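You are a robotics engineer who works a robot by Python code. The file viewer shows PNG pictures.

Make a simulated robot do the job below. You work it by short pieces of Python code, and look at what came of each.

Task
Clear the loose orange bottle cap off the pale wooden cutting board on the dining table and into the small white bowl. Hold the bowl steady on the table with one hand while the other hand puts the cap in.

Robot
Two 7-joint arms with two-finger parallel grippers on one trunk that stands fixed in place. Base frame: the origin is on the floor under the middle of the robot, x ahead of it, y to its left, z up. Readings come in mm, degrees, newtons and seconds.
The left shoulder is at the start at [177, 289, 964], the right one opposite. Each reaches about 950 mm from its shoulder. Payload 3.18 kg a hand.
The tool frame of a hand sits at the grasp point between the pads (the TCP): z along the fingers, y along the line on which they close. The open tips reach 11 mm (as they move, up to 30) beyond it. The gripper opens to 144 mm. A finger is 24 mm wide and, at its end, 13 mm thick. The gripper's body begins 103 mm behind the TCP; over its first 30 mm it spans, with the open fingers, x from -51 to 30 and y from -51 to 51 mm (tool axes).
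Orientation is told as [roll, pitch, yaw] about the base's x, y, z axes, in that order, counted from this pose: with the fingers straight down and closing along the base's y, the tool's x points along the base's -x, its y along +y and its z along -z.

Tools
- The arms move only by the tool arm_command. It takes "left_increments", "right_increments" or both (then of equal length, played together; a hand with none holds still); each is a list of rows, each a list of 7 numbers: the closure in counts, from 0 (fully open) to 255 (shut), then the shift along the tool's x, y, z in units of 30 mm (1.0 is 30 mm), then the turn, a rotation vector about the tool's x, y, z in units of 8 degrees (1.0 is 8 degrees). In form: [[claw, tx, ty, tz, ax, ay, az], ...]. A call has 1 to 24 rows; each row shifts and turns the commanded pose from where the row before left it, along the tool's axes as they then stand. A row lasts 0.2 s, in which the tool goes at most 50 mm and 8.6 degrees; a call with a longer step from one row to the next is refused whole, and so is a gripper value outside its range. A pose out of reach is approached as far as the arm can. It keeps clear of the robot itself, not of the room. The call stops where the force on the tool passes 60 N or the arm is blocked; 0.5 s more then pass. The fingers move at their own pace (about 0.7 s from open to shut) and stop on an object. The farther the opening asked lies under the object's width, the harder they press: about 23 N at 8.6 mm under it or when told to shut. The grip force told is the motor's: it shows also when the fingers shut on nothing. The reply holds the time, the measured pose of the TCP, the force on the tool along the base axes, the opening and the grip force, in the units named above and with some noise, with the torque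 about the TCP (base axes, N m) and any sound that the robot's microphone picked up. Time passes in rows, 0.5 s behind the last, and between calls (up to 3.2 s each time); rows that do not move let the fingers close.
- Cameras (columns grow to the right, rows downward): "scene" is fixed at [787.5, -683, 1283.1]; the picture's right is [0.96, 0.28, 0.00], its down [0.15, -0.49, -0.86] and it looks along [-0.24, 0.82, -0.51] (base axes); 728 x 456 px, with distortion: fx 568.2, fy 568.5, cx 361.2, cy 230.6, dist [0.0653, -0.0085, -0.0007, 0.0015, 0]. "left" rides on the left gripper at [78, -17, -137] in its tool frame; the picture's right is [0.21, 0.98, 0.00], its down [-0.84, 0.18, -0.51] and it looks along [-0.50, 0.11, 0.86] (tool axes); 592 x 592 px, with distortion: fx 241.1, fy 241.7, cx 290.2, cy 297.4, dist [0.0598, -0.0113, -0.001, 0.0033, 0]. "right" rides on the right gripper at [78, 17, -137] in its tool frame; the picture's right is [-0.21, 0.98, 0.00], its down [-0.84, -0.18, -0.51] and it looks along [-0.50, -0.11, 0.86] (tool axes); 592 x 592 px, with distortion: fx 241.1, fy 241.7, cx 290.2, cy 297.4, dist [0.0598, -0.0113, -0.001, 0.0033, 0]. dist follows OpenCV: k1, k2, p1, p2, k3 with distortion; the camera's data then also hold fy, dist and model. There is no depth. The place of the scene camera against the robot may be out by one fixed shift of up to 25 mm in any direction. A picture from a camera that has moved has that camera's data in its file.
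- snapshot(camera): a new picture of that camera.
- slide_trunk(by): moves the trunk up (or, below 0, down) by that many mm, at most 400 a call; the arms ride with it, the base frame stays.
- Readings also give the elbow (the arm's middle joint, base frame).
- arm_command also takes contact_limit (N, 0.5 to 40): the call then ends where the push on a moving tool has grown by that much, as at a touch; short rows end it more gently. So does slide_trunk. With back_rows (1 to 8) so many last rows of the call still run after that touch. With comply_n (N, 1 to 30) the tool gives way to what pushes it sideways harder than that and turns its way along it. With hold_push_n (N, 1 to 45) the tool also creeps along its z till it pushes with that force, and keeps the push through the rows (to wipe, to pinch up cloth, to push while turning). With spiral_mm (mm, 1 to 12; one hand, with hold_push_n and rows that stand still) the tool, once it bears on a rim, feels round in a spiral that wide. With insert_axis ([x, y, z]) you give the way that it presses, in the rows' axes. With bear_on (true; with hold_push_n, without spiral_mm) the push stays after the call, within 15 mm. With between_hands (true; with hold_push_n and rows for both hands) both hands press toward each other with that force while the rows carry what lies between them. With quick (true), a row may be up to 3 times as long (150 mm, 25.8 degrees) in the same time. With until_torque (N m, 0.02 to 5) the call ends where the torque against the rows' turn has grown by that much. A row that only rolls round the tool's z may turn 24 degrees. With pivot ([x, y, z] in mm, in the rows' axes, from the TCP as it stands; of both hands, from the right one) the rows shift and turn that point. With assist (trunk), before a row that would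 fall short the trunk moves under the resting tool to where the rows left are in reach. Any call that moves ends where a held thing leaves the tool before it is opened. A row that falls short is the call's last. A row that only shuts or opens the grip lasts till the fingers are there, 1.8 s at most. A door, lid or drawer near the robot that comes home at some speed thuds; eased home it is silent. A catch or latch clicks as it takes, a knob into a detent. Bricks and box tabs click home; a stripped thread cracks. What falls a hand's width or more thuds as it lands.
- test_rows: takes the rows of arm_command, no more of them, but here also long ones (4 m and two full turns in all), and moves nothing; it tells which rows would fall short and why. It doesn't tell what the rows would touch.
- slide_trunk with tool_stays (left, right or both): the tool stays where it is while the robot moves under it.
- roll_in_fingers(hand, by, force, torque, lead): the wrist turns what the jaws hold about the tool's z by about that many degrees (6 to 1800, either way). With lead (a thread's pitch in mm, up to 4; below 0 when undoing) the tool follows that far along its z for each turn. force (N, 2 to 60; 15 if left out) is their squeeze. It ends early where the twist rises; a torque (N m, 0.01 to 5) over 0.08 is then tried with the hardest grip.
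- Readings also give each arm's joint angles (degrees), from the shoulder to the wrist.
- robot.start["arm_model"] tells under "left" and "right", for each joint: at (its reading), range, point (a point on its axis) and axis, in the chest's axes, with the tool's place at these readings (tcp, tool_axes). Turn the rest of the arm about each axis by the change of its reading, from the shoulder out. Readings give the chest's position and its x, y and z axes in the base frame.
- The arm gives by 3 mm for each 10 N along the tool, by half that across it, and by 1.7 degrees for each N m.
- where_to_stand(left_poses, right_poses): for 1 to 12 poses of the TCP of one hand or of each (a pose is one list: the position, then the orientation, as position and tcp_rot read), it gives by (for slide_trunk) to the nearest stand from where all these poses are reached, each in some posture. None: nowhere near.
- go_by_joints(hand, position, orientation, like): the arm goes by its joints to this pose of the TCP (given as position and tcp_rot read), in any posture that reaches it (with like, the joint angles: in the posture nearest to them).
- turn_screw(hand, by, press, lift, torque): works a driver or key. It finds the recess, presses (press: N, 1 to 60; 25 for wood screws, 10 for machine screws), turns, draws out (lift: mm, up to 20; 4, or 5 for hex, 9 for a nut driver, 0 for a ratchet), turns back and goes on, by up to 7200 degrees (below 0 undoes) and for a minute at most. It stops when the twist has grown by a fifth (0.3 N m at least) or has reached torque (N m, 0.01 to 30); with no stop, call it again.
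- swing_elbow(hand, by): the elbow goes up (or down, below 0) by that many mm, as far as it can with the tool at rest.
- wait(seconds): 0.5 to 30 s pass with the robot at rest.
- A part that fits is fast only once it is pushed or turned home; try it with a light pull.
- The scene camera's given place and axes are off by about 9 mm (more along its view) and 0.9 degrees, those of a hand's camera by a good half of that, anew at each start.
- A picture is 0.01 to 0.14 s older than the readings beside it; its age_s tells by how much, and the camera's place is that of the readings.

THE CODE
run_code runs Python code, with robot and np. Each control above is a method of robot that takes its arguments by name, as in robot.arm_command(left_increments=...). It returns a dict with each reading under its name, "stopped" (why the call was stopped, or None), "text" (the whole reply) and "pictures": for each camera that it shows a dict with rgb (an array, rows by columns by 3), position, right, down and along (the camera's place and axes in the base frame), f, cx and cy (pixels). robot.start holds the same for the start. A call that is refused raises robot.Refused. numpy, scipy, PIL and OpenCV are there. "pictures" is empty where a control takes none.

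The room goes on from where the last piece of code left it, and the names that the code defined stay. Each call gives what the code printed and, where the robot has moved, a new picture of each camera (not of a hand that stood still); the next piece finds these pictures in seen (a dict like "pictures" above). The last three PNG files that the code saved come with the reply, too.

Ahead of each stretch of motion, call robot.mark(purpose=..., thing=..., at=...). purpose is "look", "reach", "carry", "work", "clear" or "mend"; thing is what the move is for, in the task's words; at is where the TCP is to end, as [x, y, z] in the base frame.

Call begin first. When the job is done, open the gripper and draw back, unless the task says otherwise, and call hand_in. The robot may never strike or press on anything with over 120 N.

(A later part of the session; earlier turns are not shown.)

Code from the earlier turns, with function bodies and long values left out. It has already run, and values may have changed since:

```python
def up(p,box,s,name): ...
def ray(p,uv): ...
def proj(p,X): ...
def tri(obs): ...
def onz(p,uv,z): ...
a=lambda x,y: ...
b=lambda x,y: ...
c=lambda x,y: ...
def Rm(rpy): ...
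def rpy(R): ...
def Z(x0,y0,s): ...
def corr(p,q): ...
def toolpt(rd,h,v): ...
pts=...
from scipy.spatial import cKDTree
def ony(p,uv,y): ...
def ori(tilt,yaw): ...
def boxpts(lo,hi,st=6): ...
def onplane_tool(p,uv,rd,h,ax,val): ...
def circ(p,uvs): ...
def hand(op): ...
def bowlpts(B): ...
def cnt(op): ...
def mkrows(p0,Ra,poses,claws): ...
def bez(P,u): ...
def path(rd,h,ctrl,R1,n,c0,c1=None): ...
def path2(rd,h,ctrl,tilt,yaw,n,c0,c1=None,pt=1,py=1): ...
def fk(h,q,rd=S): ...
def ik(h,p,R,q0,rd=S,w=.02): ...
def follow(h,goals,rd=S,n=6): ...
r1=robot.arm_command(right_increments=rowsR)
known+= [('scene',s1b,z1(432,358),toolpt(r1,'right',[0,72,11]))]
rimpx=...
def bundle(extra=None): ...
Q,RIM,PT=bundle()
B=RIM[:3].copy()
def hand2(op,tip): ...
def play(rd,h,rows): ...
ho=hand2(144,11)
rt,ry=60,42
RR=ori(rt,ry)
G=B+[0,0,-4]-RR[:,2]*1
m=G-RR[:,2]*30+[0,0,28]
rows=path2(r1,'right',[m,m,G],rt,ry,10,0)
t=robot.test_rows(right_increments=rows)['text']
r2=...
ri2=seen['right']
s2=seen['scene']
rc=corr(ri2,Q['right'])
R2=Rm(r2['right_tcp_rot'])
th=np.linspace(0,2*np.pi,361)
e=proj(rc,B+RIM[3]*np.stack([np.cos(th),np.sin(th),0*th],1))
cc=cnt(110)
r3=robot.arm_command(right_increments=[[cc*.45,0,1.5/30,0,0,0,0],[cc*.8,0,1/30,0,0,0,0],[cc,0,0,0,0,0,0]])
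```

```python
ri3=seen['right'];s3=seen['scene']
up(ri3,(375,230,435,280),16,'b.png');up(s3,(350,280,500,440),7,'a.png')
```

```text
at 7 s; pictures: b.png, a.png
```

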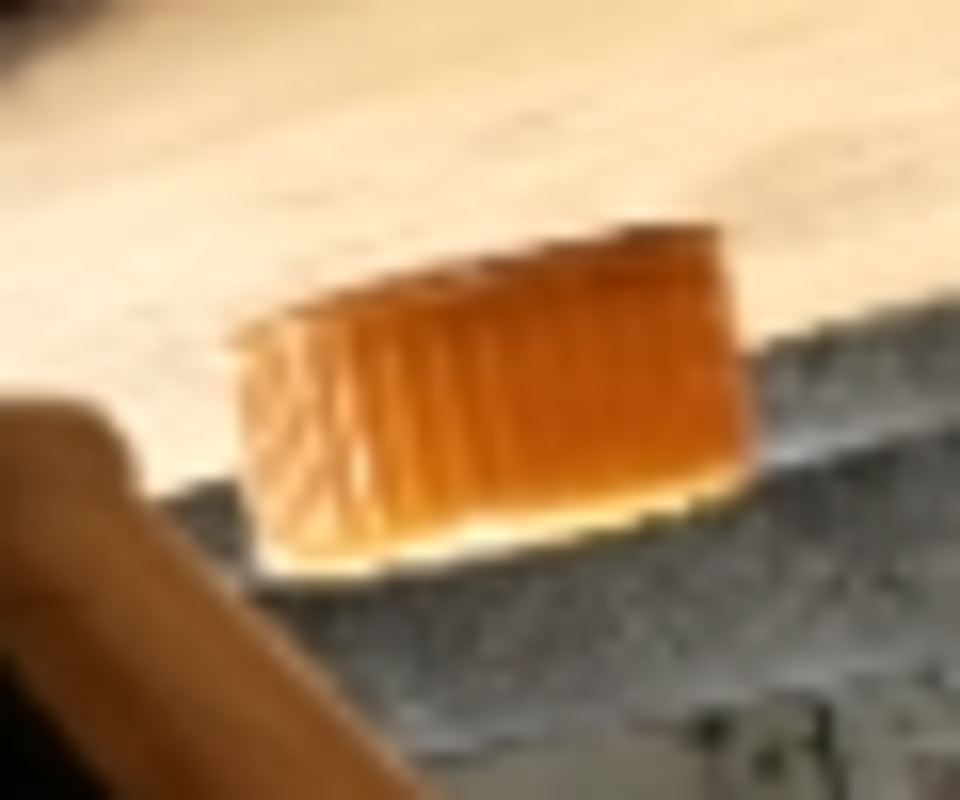

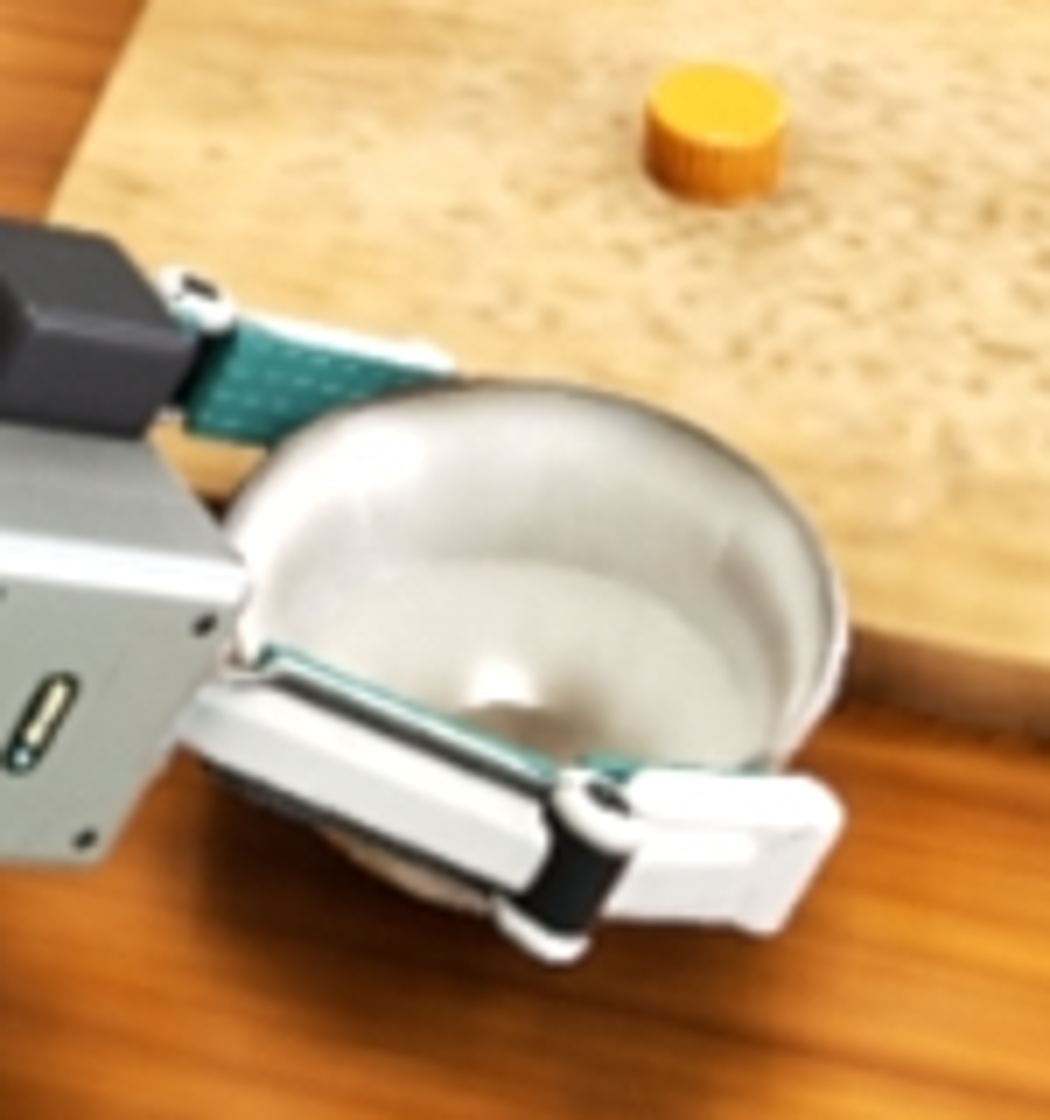

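```python
z4=Z(375,230,16);z5=Z(150,190,4)
pts['cap'].append(('right',ri3,z4(508,535)))
rimpx.append(('right',ri2,[z5(*t) for t in [(300,537),(560,496),(800,443)]]))
Q,RIM,PT=bundle();B=RIM[:3].copy();bt=cKDTree(bowlpts(B));CAP=PT['cap']
rc=corr(ri3,Q['right']);o,d=ray(rc,z4(478,285));print('cap bottom',o+d*np.linalg.norm(CAP[:2]-o[:2])/np.linalg.norm(d[:2]))
lt,ly=22,-28
Lg=ori(lt,ly);La=Rm([-14,-22,-28]);f=np.array([np.cos(np.radians(ly)),np.sin(np.radians(ly)),0])
g=CAP+[0,0,-9]+f*4-Lg[:,2]*30;pre=g-Lg[:,2]*55;pl=B+[4,-4,-25]-La[:,2]*30
rl=path2(r3,'left',[pre-Lg[:,2]*110,pre],lt,ly,17,0,cnt(58))
print(g,np.abs(rl).max(0))
t=robot.test_rows(left_increments=rl+mkrows(pre,Lg,[(g,Lg),(g+[0,0,60],Lg),((g+[0,0,80]+pl-La[:,2]*75)/2,La),(pl-La[:,2]*75,La),(pl-La[:,2]*35,La),(pl,La)],[190]*6))['text'];print(t)
if 'every row' in t:
    robot.mark(purpose="reach",thing="orange bottle cap",at=[float(v) for v in g.round(1)])
    r4=robot.arm_command(left_increments=rl);print(r4['text'])
```

```text
cost 21.592062318715723 105
[[ 9.63 -3.37  3.45  0.43  0.08  0.39]
 [ 4.45 -0.5  -5.43 -0.02 -0.34 -0.27]
 [ 4.88 -4.22  0.77 -0.26  0.3  -0.05]]
rim [ 719.7 -136.2  771.    57.8] [0.9 1.1 0.8 0.4]
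cap [729.   48.  750.9] [1.1 1.8 1.1]
tc [531.4 195.4 711. ] [1.3 2.1 2.2]
bnl [590.5 161.8 732.7] [1.3 1.8 1.5]
bfr [947.4 -86.5 732.8] [1.9 1.9 1.5]
bnr [590.6 -85.1 732.7] [1.2 1.5 1.5]
bfl [948.9 161.  732.8] [2.2 2.8 1.5]
cap bottom [728.12432075  48.47265437 733.91227522]
[722.58057698  51.43221577 769.75529018] [1.52291667e+02 1.11062853e+00 2.05812367e-01 9.44608814e-01
 7.85087252e-02 2.53416918e-01 3.18375988e-01]
every row is in reach
time: 11.5
left_position: [704.7, 60.2, 819.6]
left_tcp_rot: [0.0, -22.1, -27.8]
left_ft_force: [0.3, 0.5, 0.4]
left_torque: [0.01, -0.02, 0.01]
left_opening: 57.9
left_grasp_force: 0.0
left_joint angles: [138.2, 26.4, -87.3, 102.4, -126.3, 96.2, -159.7]
left_elbow: [512.9, 422.5, 1016.6]
right_position: [719.6, -135.4, 766.7]
right_tcp_rot: [-0.1, -60.1, 42.5]
right_ft_force: [-1.4, -0.9, -0.2]
right_torque: [-0.01, 0.05, 0.02]
right_opening: 114.7
right_grasp_force: 9.5
right_joint angles: [111.6, 56.7, -82.1, 123.6, -148.6, 43.6, -149.1]
right_elbow: [396.5, -575.7, 899.5]
left joints allow a turn about the tool's z of: [20.0, -350.0]
trunk travel left (down, up): [-57.0, 313.0]
chest position: [162.4, 0.6, 974.5]
chest axes: [[0.7771, 0.0, -0.6293], [0.0, 1.0, 0.0], [0.6293, 0.0, 0.7771]]
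at 12 s; pictures: scene, left
```

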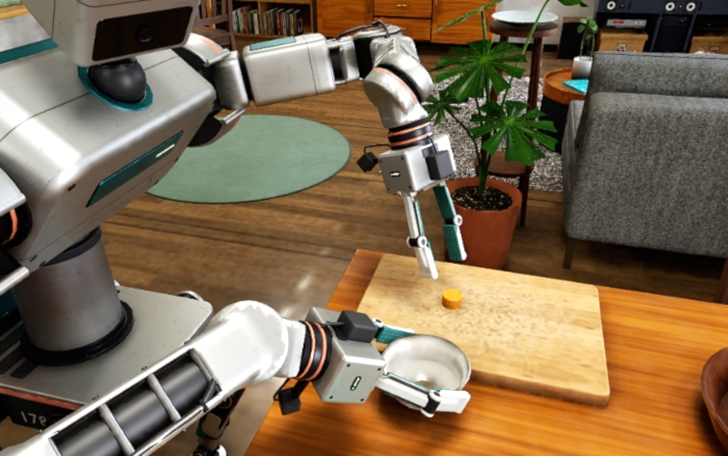

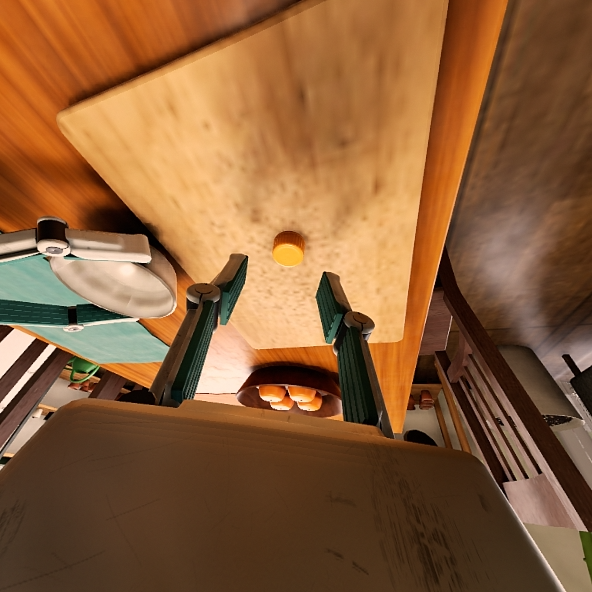

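```python
le4=seen['left'];s4=seen['scene']
up(le4,(210,210,370,330),7,'b.png');up(s4,(390,200,500,320),8,'a.png')
lc=corr(le4,Q['left']);scc=corr(s4,Q['scene'])
print('cap',(proj(lc,CAP)+.5-[210,210])*7)
for v in [(11,29,30),(-11,29,30),(11,-29,30),(-11,-29,30)]:print(v,(proj(lc,toolpt(r4,'left',v))+.5-[210,210])*7,(proj(scc,toolpt(r4,'left',v))+.5-[390,200])*8)
```

```text
cap [[545.95218657 327.61261954]]
(11, 29, 30) [[812.54914321 436.98578005]] [[491.60830327 487.51704303]]
(-11, 29, 30) [[758.97471517 607.0884842 ]] [[580.81651989 491.85157649]]
(11, -29, 30) [[285.83793588 331.5574236 ]] [[308.51877728 609.55993495]]
(-11, -29, 30) [[261.75099487 512.90184991]] [[397.72965091 616.47297651]]
at 12 s; pictures: b.png, a.png
```

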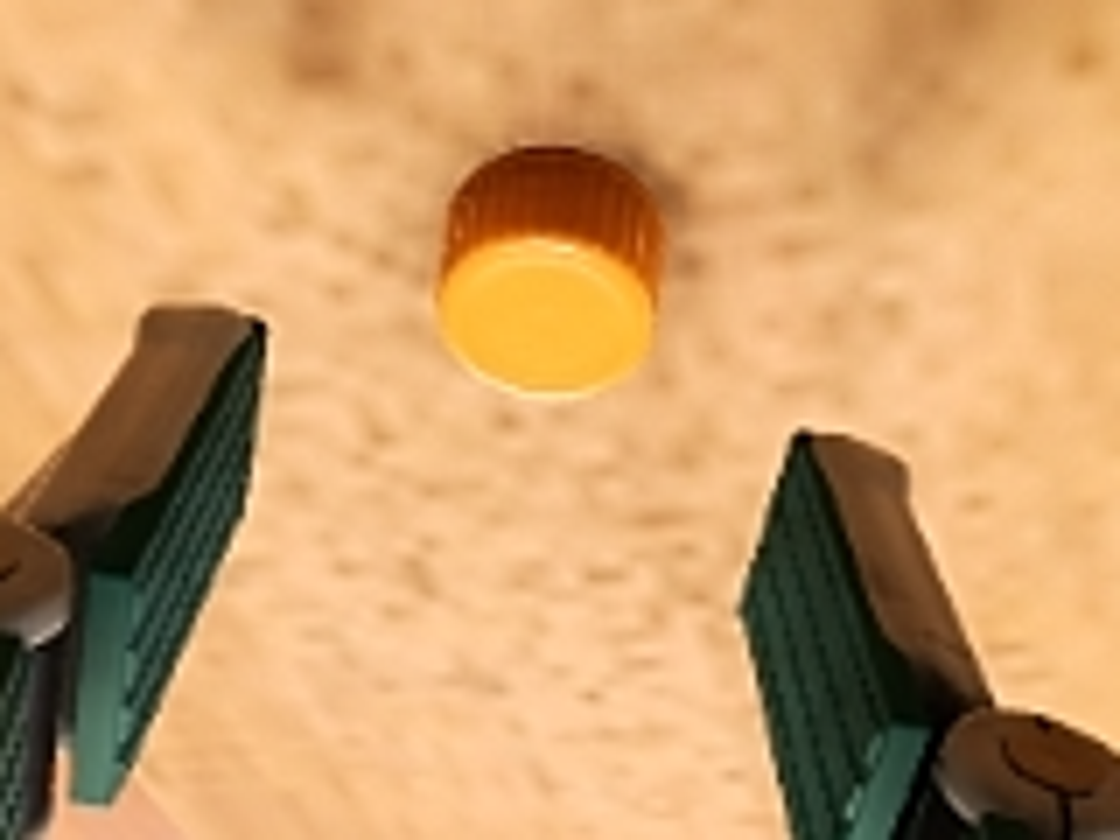

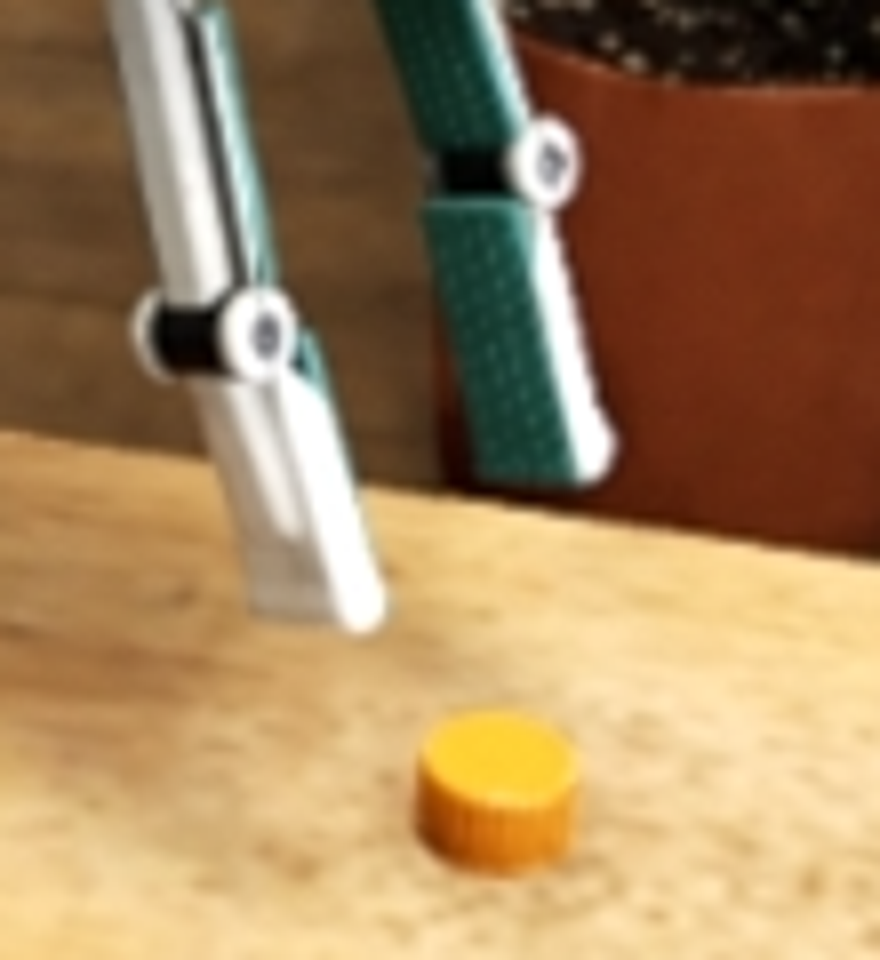

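```python
z6=Z(210,210,7);z7=Z(390,200,8)
pts['cap'].append(('left',le4,z6(546,321)))
known+=[('left',le4,z6(769,523),toolpt(r4,'left',[0,29,29.5])),('left',le4,z6(258,420),toolpt(r4,'left',[0,-29,29.5])),('scene',s4,z7(528,484),toolpt(r4,'left',[0,29,29.5]))]
Q,RIM,PT=bundle();B=RIM[:3].copy();bt=cKDTree(bowlpts(B));CAP=PT['cap']
g=CAP+[0,0,-9.5]+f*4-Lg[:,2]*30
print(g,Rm(r4['left_tcp_rot']).T@(g-r4['left_position']))
robot.mark(purpose="reach",thing="orange bottle cap",at=[float(v) for v in g.round(1)])
rows=path2(r4,'left',[g-Lg[:,2]*25,g],lt,ly,6,cnt(58),cnt(50))
r5=robot.arm_command(left_increments=rows+[[cnt(24),0,0,0,0,0,0]]);print(r5['text'])
```

```text
cost 22.73774617319386 113
[[ 9.09 -3.54  3.15  0.42  0.13  0.39]
 [ 5.11 -0.06 -5.44  0.01 -0.34 -0.24]
 [ 4.82 -4.48  0.79 -0.26  0.33 -0.03]]
rim [ 719.8 -135.9  770.7   57.9] [0.8 1.  0.8 0.4]
cap [729.1  48.7 750.5] [0.8 0.9 0.9]
tc [531.6 196.3 710.5] [1.2 1.9 2.1]
bnl [590.7 162.5 732.3] [1.2 1.6 1.4]
bfr [947.9 -86.1 732.4] [1.6 1.6 1.4]
bnr [590.6 -84.7 732.3] [1.1 1.3 1.4]
bfl [949.5 161.7 732.4] [1.9 2.4 1.4]
[722.70905118  52.1186924  768.85185648] [ 0.84055256  1.25060992 54.43102951]
time: 13.9
left_position: [721.3, 53.7, 769.9]
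left_tcp_rot: [0.1, -21.7, -28.3]
left_ft_force: [-0.3, 0.6, 0.3]
left_torque: [-0.03, 0.0, 0.0]
left_opening: 31.0
left_grasp_force: 16.5
left_joint angles: [132.6, 24.7, -88.6, 99.2, -129.7, 92.5, -159.7]
left_elbow: [518.5, 413.1, 986.6]
right_position: [719.6, -135.4, 766.7]
right_tcp_rot: [-0.1, -60.1, 42.5]
right_ft_force: [-0.2, 0.4, 0.9]
right_torque: [-0.01, -0.02, 0.0]
right_opening: 114.7
right_grasp_force: 8.9
right_joint angles: [111.4, 56.6, -82.1, 123.5, -148.6, 43.4, -149.1]
right_elbow: [395.1, -576.2, 900.2]
left joints allow a turn about the tool's z of: [20.0, -350.0]
trunk travel left (down, up): [-57.0, 313.0]
chest position: [162.0, 0.5, 975.2]
chest axes: [[0.7789, 0.0, -0.6272], [0.0, 1.0, 0.0], [0.6272, 0.0, 0.7789]]
at 14 s; pictures: scene, left
```

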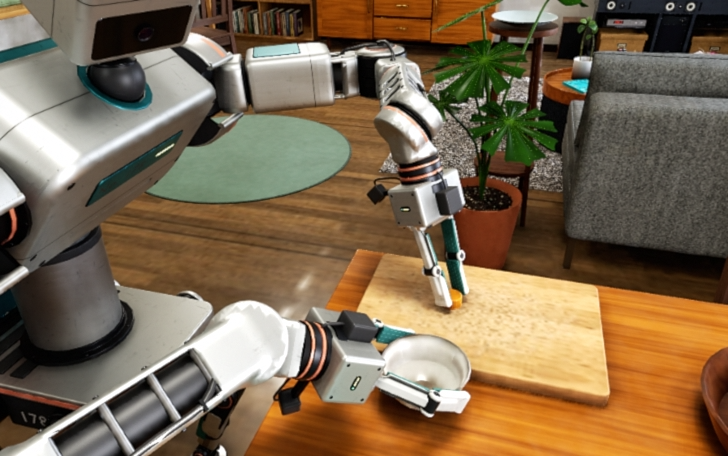

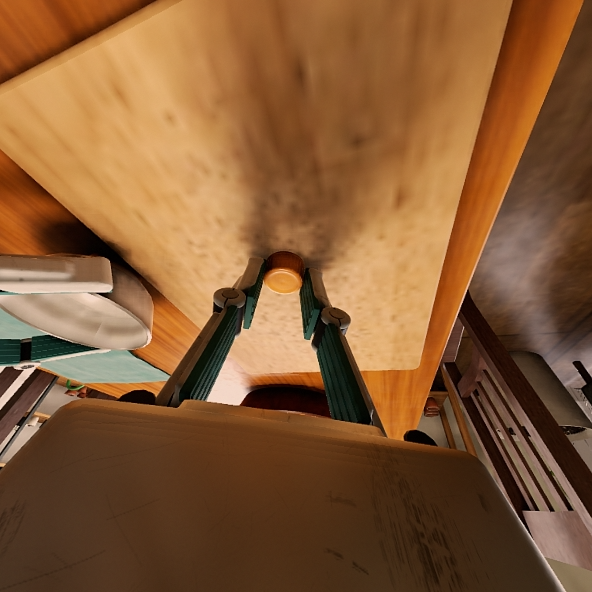

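```python
p5=np.array(r5['left_position']);R5=Rm(r5['left_tcp_rot'])
capw=np.array([CAP+[16*np.cos(t),16*np.sin(t),z] for t in np.linspace(0,6.28,30) for z in (0,-9,-18)]);capt=(capw-p5)@R5;cct=R5.T@(CAP+[0,0,-9]-p5)
rh=hand2(115,21)@Rm(r5['right_tcp_rot']).T+r5['right_position'];tr=cKDTree(rh)
h31,h40=hand2(31,30),hand2(39,30)
for e in [(-8,-22,-30),(-11,-22,-30),(-14,-22,-28)]:
  for off in [(0,0,-30),(0,0,-33),(-1,-2,-33)]:
    La=Rm(e);pl=B+off-La@cct;P=h40@La.T+pl;d=tr.query(P)[0]
    print(e,off,'hand-hand',d.min().round(1),'body',d[h40[:,2]<-100].min().round(1),'hand-bowl',bt.query(P)[0].min().round(1),'cap-bowl',bt.query(capt@La.T+pl)[0].min().round(1))
La=Rm([-12,-22,-29]);pl=B+[0,-1,-31]-La@cct
rows=path(r5,'left',[p5+[0,0,95],(p5+pl)/2+[0,0,85],pl-La[:,2]*125+[22,-8,0],pl],La,16,cnt(24))
for p,R in play(r5,'left',rows):
    P=np.vstack([h31,capt])@R.T+p;print(p.round(),tr.query(P)[0].min().round(),bt.query(P)[0].min().round())
print(robot.test_rows(left_increments=rows)['text'])
```

```text
(-8, -22, -30) (0, 0, -30) hand-hand 18.8 body 26.6 hand-bowl 2.4 cap-bowl 9.5
(-8, -22, -30) (0, 0, -33) hand-hand 18.9 body 25.2 hand-bowl 0.3 cap-bowl 6.6
(-8, -22, -30) (-1, -2, -33) hand-hand 18.5 body 23.2 hand-bowl 1.9 cap-bowl 6.6
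(-11, -22, -30) (0, 0, -30) hand-hand 19.3 body 33.6 hand-bowl 1.8 cap-bowl 8.8
(-11, -22, -30) (0, 0, -33) hand-hand 19.5 body 32.4 hand-bowl 0.7 cap-bowl 5.8
(-11, -22, -30) (-1, -2, -33) hand-hand 18.9 body 30.3 hand-bowl 0.9 cap-bowl 5.8
(-14, -22, -28) (0, 0, -30) hand-hand 19.5 body 38.0 hand-bowl 1.1 cap-bowl 8.1
(-14, -22, -28) (0, 0, -33) hand-hand 18.2 body 36.9 hand-bowl 0.4 cap-bowl 5.1
(-14, -22, -28) (-1, -2, -33) hand-hand 18.2 body 34.8 hand-bowl 0.6 cap-bowl 5.1
[721.  54. 773.] 93.0 97.0
[721.  53. 783.] 92.0 94.0
[721.  50. 798.] 89.0 91.0
[721.  44. 814.] 85.0 86.0
[720.  32. 828.] 80.0 81.0
[719.  16. 841.] 72.0 73.0
[718.  -5. 849.] 64.0 64.0
[717. -27. 853.] 57.0 53.0
[715. -50. 851.] 48.0 45.0
[714. -71. 845.] 38.0 36.0
[714. -88. 834.] 27.0 24.0
[ 714. -103.  818.] 25.0 11.0
[ 714. -113.  800.] 29.0 10.0
[ 714. -121.  783.] 22.0 11.0
[ 715. -125.  772.] 21.0 7.0
[ 715. -127.  767.] 20.0 4.0
every row is in reach
at 14 s; pictures: scene
```

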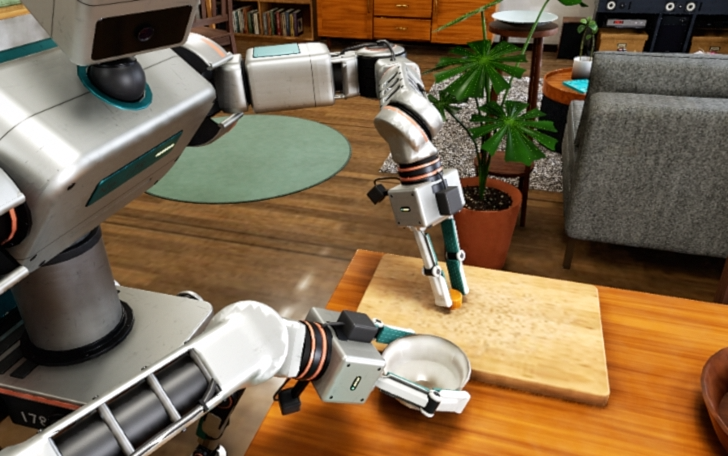

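```python
La=Rm([-10,-22,-29]);pl=B+[-1,-4,-30]-La@cct
P=h40@La.T+pl;print('open: bowl',bt.query(P)[0].min().round(1),'hand',tr.query(P)[0].min().round(1),'cap',bt.query(capt@La.T+pl)[0].min().round(1))
rows=path(r5,'left',[p5+[0,0,85],(p5+pl)/2+[5,-10,85],pl+[-8,14,120],pl],La,15,cnt(24))
gaps=[(tr.query(np.vstack([h31,capt])@R.T+p)[0].min().round(),bt.query(np.vstack([h31,capt])@R.T+p)[0].min().round()) for p,R in play(r5,'left',rows)];print(np.array(gaps).T)
t=robot.test_rows(left_increments=rows)['text'];print(t)
if 'every row' in t and min(x[0] for x in gaps)>14 and min(x[1] for x in gaps)>=4:
    robot.mark(purpose="carry",thing="orange bottle cap",at=[float(v) for v in pl.round(1)])
    r6=robot.arm_command(left_increments=rows);print(pl,r6['text'])
```

```text
open: bowl 4.8 hand 19.7 cap 9.0
[[93. 91. 88. 82. 73. 62. 56. 49. 42. 34. 32. 30. 22. 20. 21.]
 [97. 94. 89. 82. 73. 64. 52. 46. 41. 34. 22. 20. 18. 11.  7.]]
every row is in reach
[ 713.6134186  -130.34985135  768.4872152 ] time: 17.3
left_position: [713.1, -128.6, 768.8]
left_tcp_rot: [-10.0, -22.1, -28.9]
left_ft_force: [-0.4, 0.3, -0.2]
left_torque: [0.0, 0.04, -0.01]
left_opening: 31.0
left_grasp_force: 16.3
left_joint angles: [128.7, 2.0, -84.2, 78.0, -126.1, 87.3, -159.3]
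left_elbow: [542.6, 271.2, 963.5]
right_position: [719.6, -135.4, 766.7]
right_tcp_rot: [-0.1, -60.1, 42.5]
right_ft_force: [0.0, 0.4, -0.5]
right_torque: [0.02, -0.01, 0.01]
right_opening: 114.7
right_grasp_force: 9.5
right_joint angles: [111.4, 56.6, -82.2, 123.5, -148.6, 43.5, -149.1]
right_elbow: [395.1, -576.2, 900.2]
left joints allow a turn about the tool's z of: [20.0, -350.0]
trunk travel left (down, up): [-57.0, 313.0]
chest position: [162.1, 0.5, 975.3]
chest axes: [[0.779, 0.0, -0.627], [0.0, 1.0, 0.0], [0.627, 0.0, 0.779]]
at 17 s; pictures: scene, left
```

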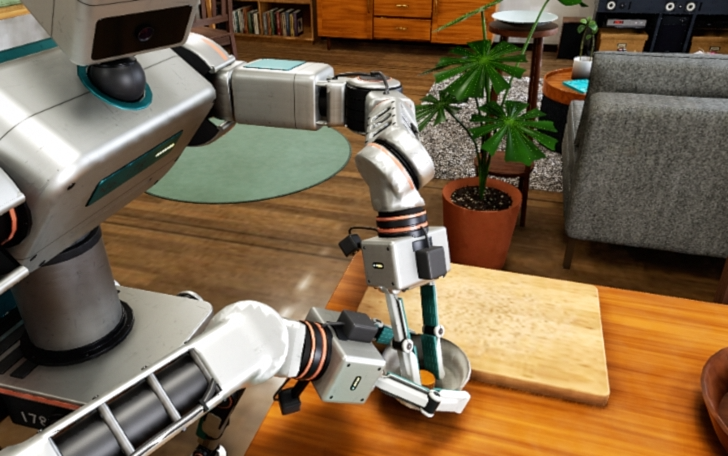

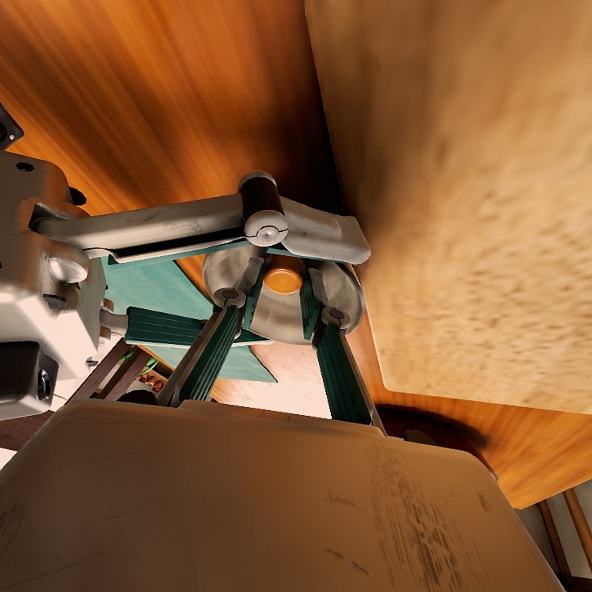

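```python
p6=np.array(r6['left_position']);R6=Rm(r6['left_tcp_rot'])
end=p6+[-60,130,135]
rows=path(r6,'left',[p6+[-5,12,110],end],R6,10,cnt(39))
for r,(p,R) in zip(rows,play(r6,'left',rows)):
    op=39+105*np.clip((p[1]-p6[1]-35)/90,0,1);r[0]=cnt(op);P=hand2(op,30 if op<90 else 20)@R.T+p
    print(p.round(),round(op),tr.query(P)[0].min().round(),bt.query(P)[0].min().round())
rows=[[cnt(39),0,0,0,0,0,0]]*2+rows
t=robot.test_rows(left_increments=rows)['text'];print(t)
if 'every row' in t:
    robot.mark(purpose="clear",thing="orange bottle cap",at=[float(v) for v in end.round(1)])
    r7=robot.arm_command(left_increments=rows);print(r7['text'])
```

```text
[ 713. -128.  774.] 39 18.0 7.0
[ 712. -125.  789.] 39 20.0 14.0
[ 709. -119.  811.] 39 29.0 15.0
[ 704. -108.  835.] 39 30.0 27.0
[696. -90. 858.] 43 33.0 51.0
[685. -67. 876.] 69 45.0 77.0
[674. -43. 890.] 98 60.0 110.0
[663. -20. 898.] 125 73.0 127.0
[656.  -4. 903.] 143 83.0 138.0
[653.   1. 904.] 144 88.0 141.0
every row is in reach
time: 20.4
left_position: [653.1, -1.2, 903.0]
left_tcp_rot: [-10.1, -22.0, -28.6]
left_ft_force: [-0.6, 0.2, 0.4]
left_torque: [0.02, -0.04, 0.02]
left_opening: 143.1
left_grasp_force: 0.2
left_joint angles: [140.4, 22.3, -77.3, 101.1, -117.3, 99.6, -160.1]
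left_elbow: [518.9, 400.2, 1037.8]
right_position: [719.6, -135.4, 766.7]
right_tcp_rot: [-0.1, -60.1, 42.5]
right_ft_force: [-0.2, -0.3, 0.8]
right_torque: [0.0, 0.0, 0.03]
right_opening: 114.7
right_grasp_force: 9.6
right_joint angles: [111.4, 56.6, -82.2, 123.5, -148.6, 43.4, -149.1]
right_elbow: [393.9, -576.3, 900.4]
left joints allow a turn about the tool's z of: [10.0, -360.0]
trunk travel left (down, up): [-57.0, 313.0]
chest position: [161.8, 0.5, 975.5]
chest axes: [[0.7795, 0.0001, -0.6264], [0.0, 1.0, 0.0], [0.6264, 0.0, 0.7795]]
at 20 s; pictures: scene, left
```

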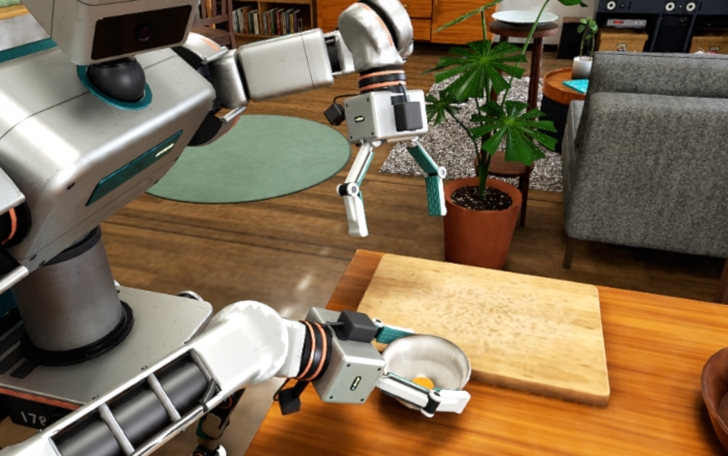

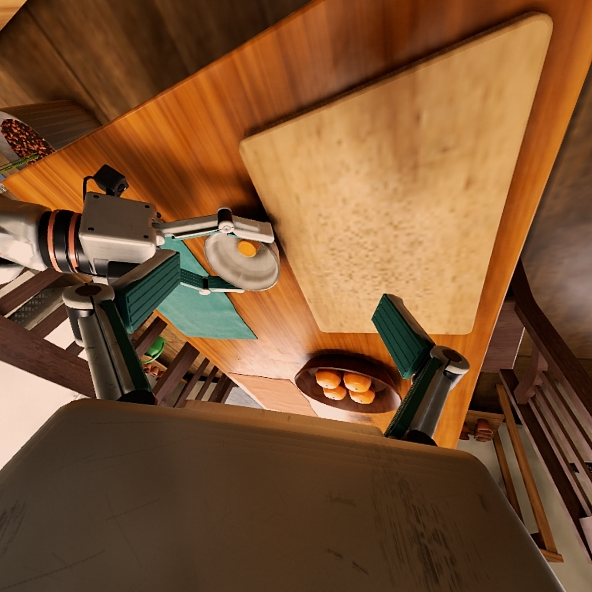

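```python
p7=np.array(r7['right_position']);R7=Rm(r7['right_tcp_rot'])
for dv,tl,yw in [([-85,-95,115],52,36),([-70,-95,115],55,38),([-70,-100,110],60,42)]:
    end=p7+dv
    rows=[[0,0,0,0,0,0,0]]+path2(r7,'right',[p7-R7[:,2]*45+[0,0,25],end],tl,yw,8,0)
    t=robot.test_rows(right_increments=rows)['text'];gp=[int(bt.query(ho@R.T+p)[0].min()) for p,R in play(r7,'right',rows)];print(t,gp)
    if 'every row' in t and min(gp)>=10:
        robot.mark(purpose="clear",thing="small white bowl",at=[float(v) for v in end.round(1)])
        r8=robot.arm_command(right_increments=rows);print(r8['text']);break
sf=robot.snapshot(camera='scene')['pictures']['scene'];lf=robot.snapshot(camera='left')['pictures']['left']
up(sf,(350,280,500,440),6,'a.png');up(lf,(180,200,310,320),7,'b.png')
```

```text
every row is in reach [12, 12, 13, 19, 39, 66, 92, 111, 119]
time: 23.3
left_position: [653.1, -0.7, 903.2]
left_tcp_rot: [-10.2, -21.8, -28.7]
left_ft_force: [-0.4, 0.0, -0.3]
left_torque: [-0.01, -0.01, 0.03]
left_opening: 143.1
left_grasp_force: 0.1
left_joint angles: [140.5, 22.3, -77.3, 101.0, -117.2, 99.7, -160.3]
left_elbow: [516.8, 400.1, 1038.1]
right_position: [633.6, -227.1, 879.7]
right_tcp_rot: [0.3, -52.0, 35.7]
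right_ft_force: [0.2, 0.1, -0.1]
right_torque: [0.01, 0.0, 0.01]
right_opening: 143.6
right_grasp_force: 0.0
right_joint angles: [129.0, 74.0, -75.4, 138.1, -124.2, 64.2, -161.4]
right_elbow: [304.3, -633.2, 968.6]
right joints allow a turn about the tool's z of: [360.0, -10.0]
trunk travel left (down, up): [-57.0, 313.0]
chest position: [161.8, 0.5, 975.5]
chest axes: [[0.7795, 0.0, -0.6264], [0.0, 1.0, 0.0], [0.6264, 0.0, 0.7795]]
at 23 s; pictures: scene, right, a.png, b.png
```

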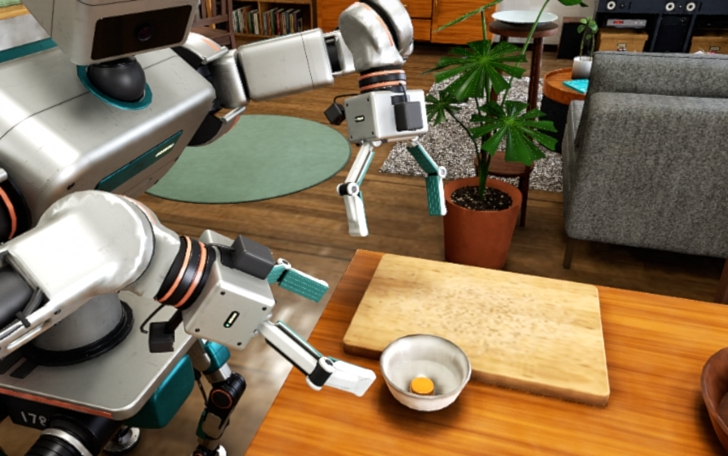

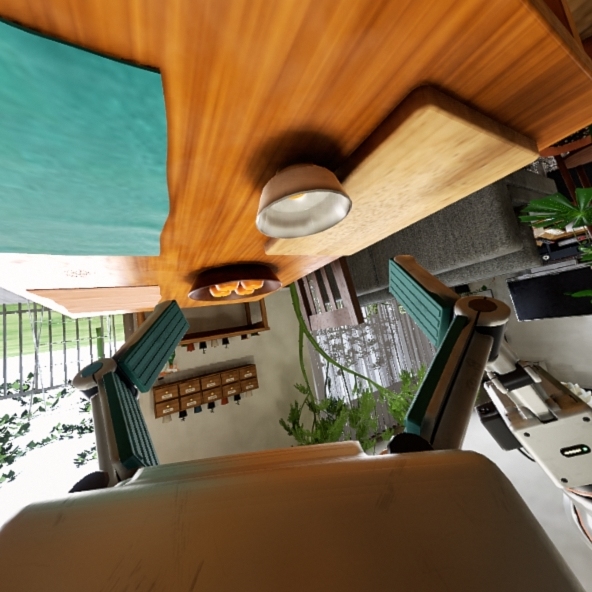

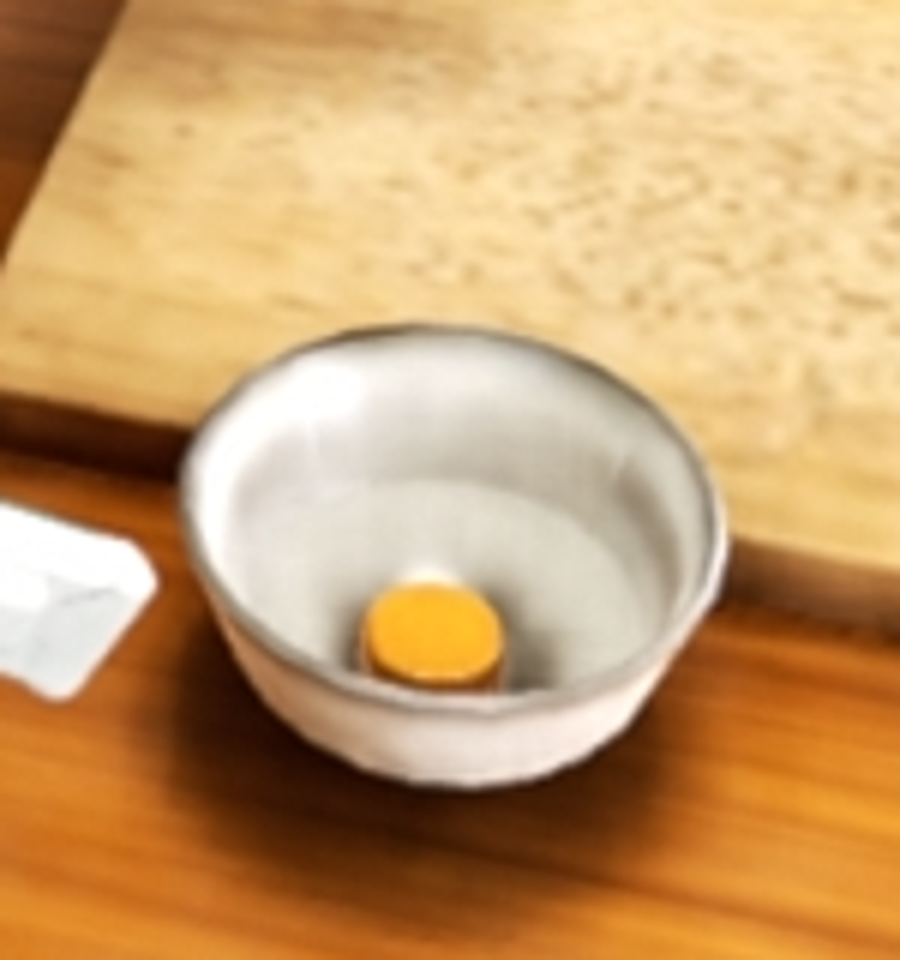

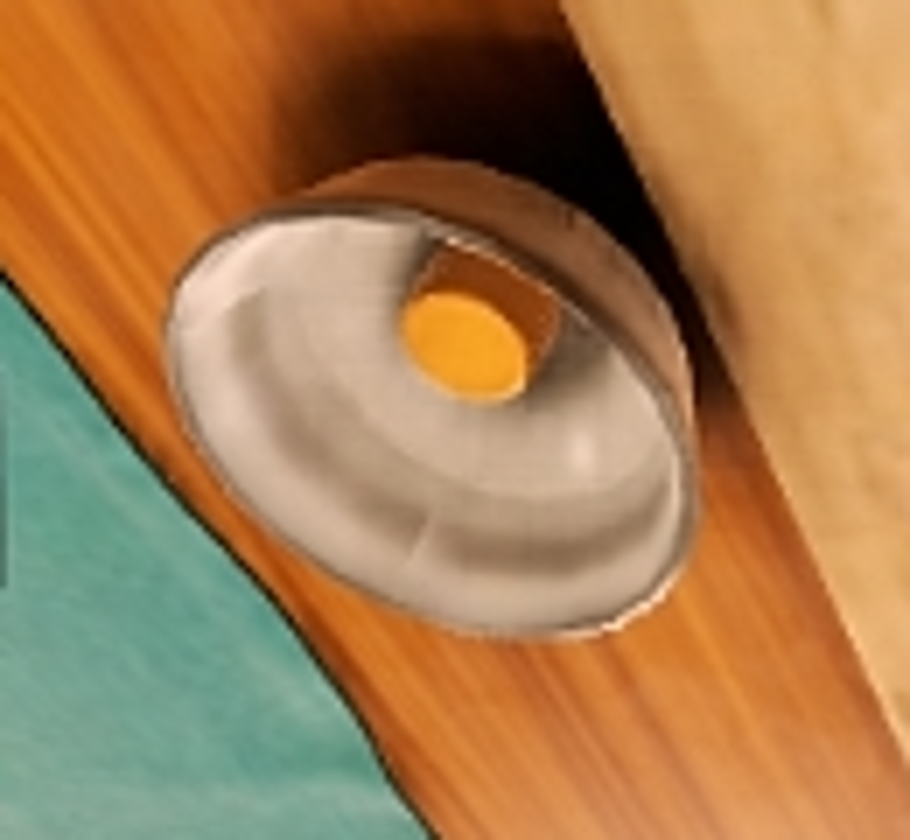

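Request:
hand_in()

```text
Handed in.
```

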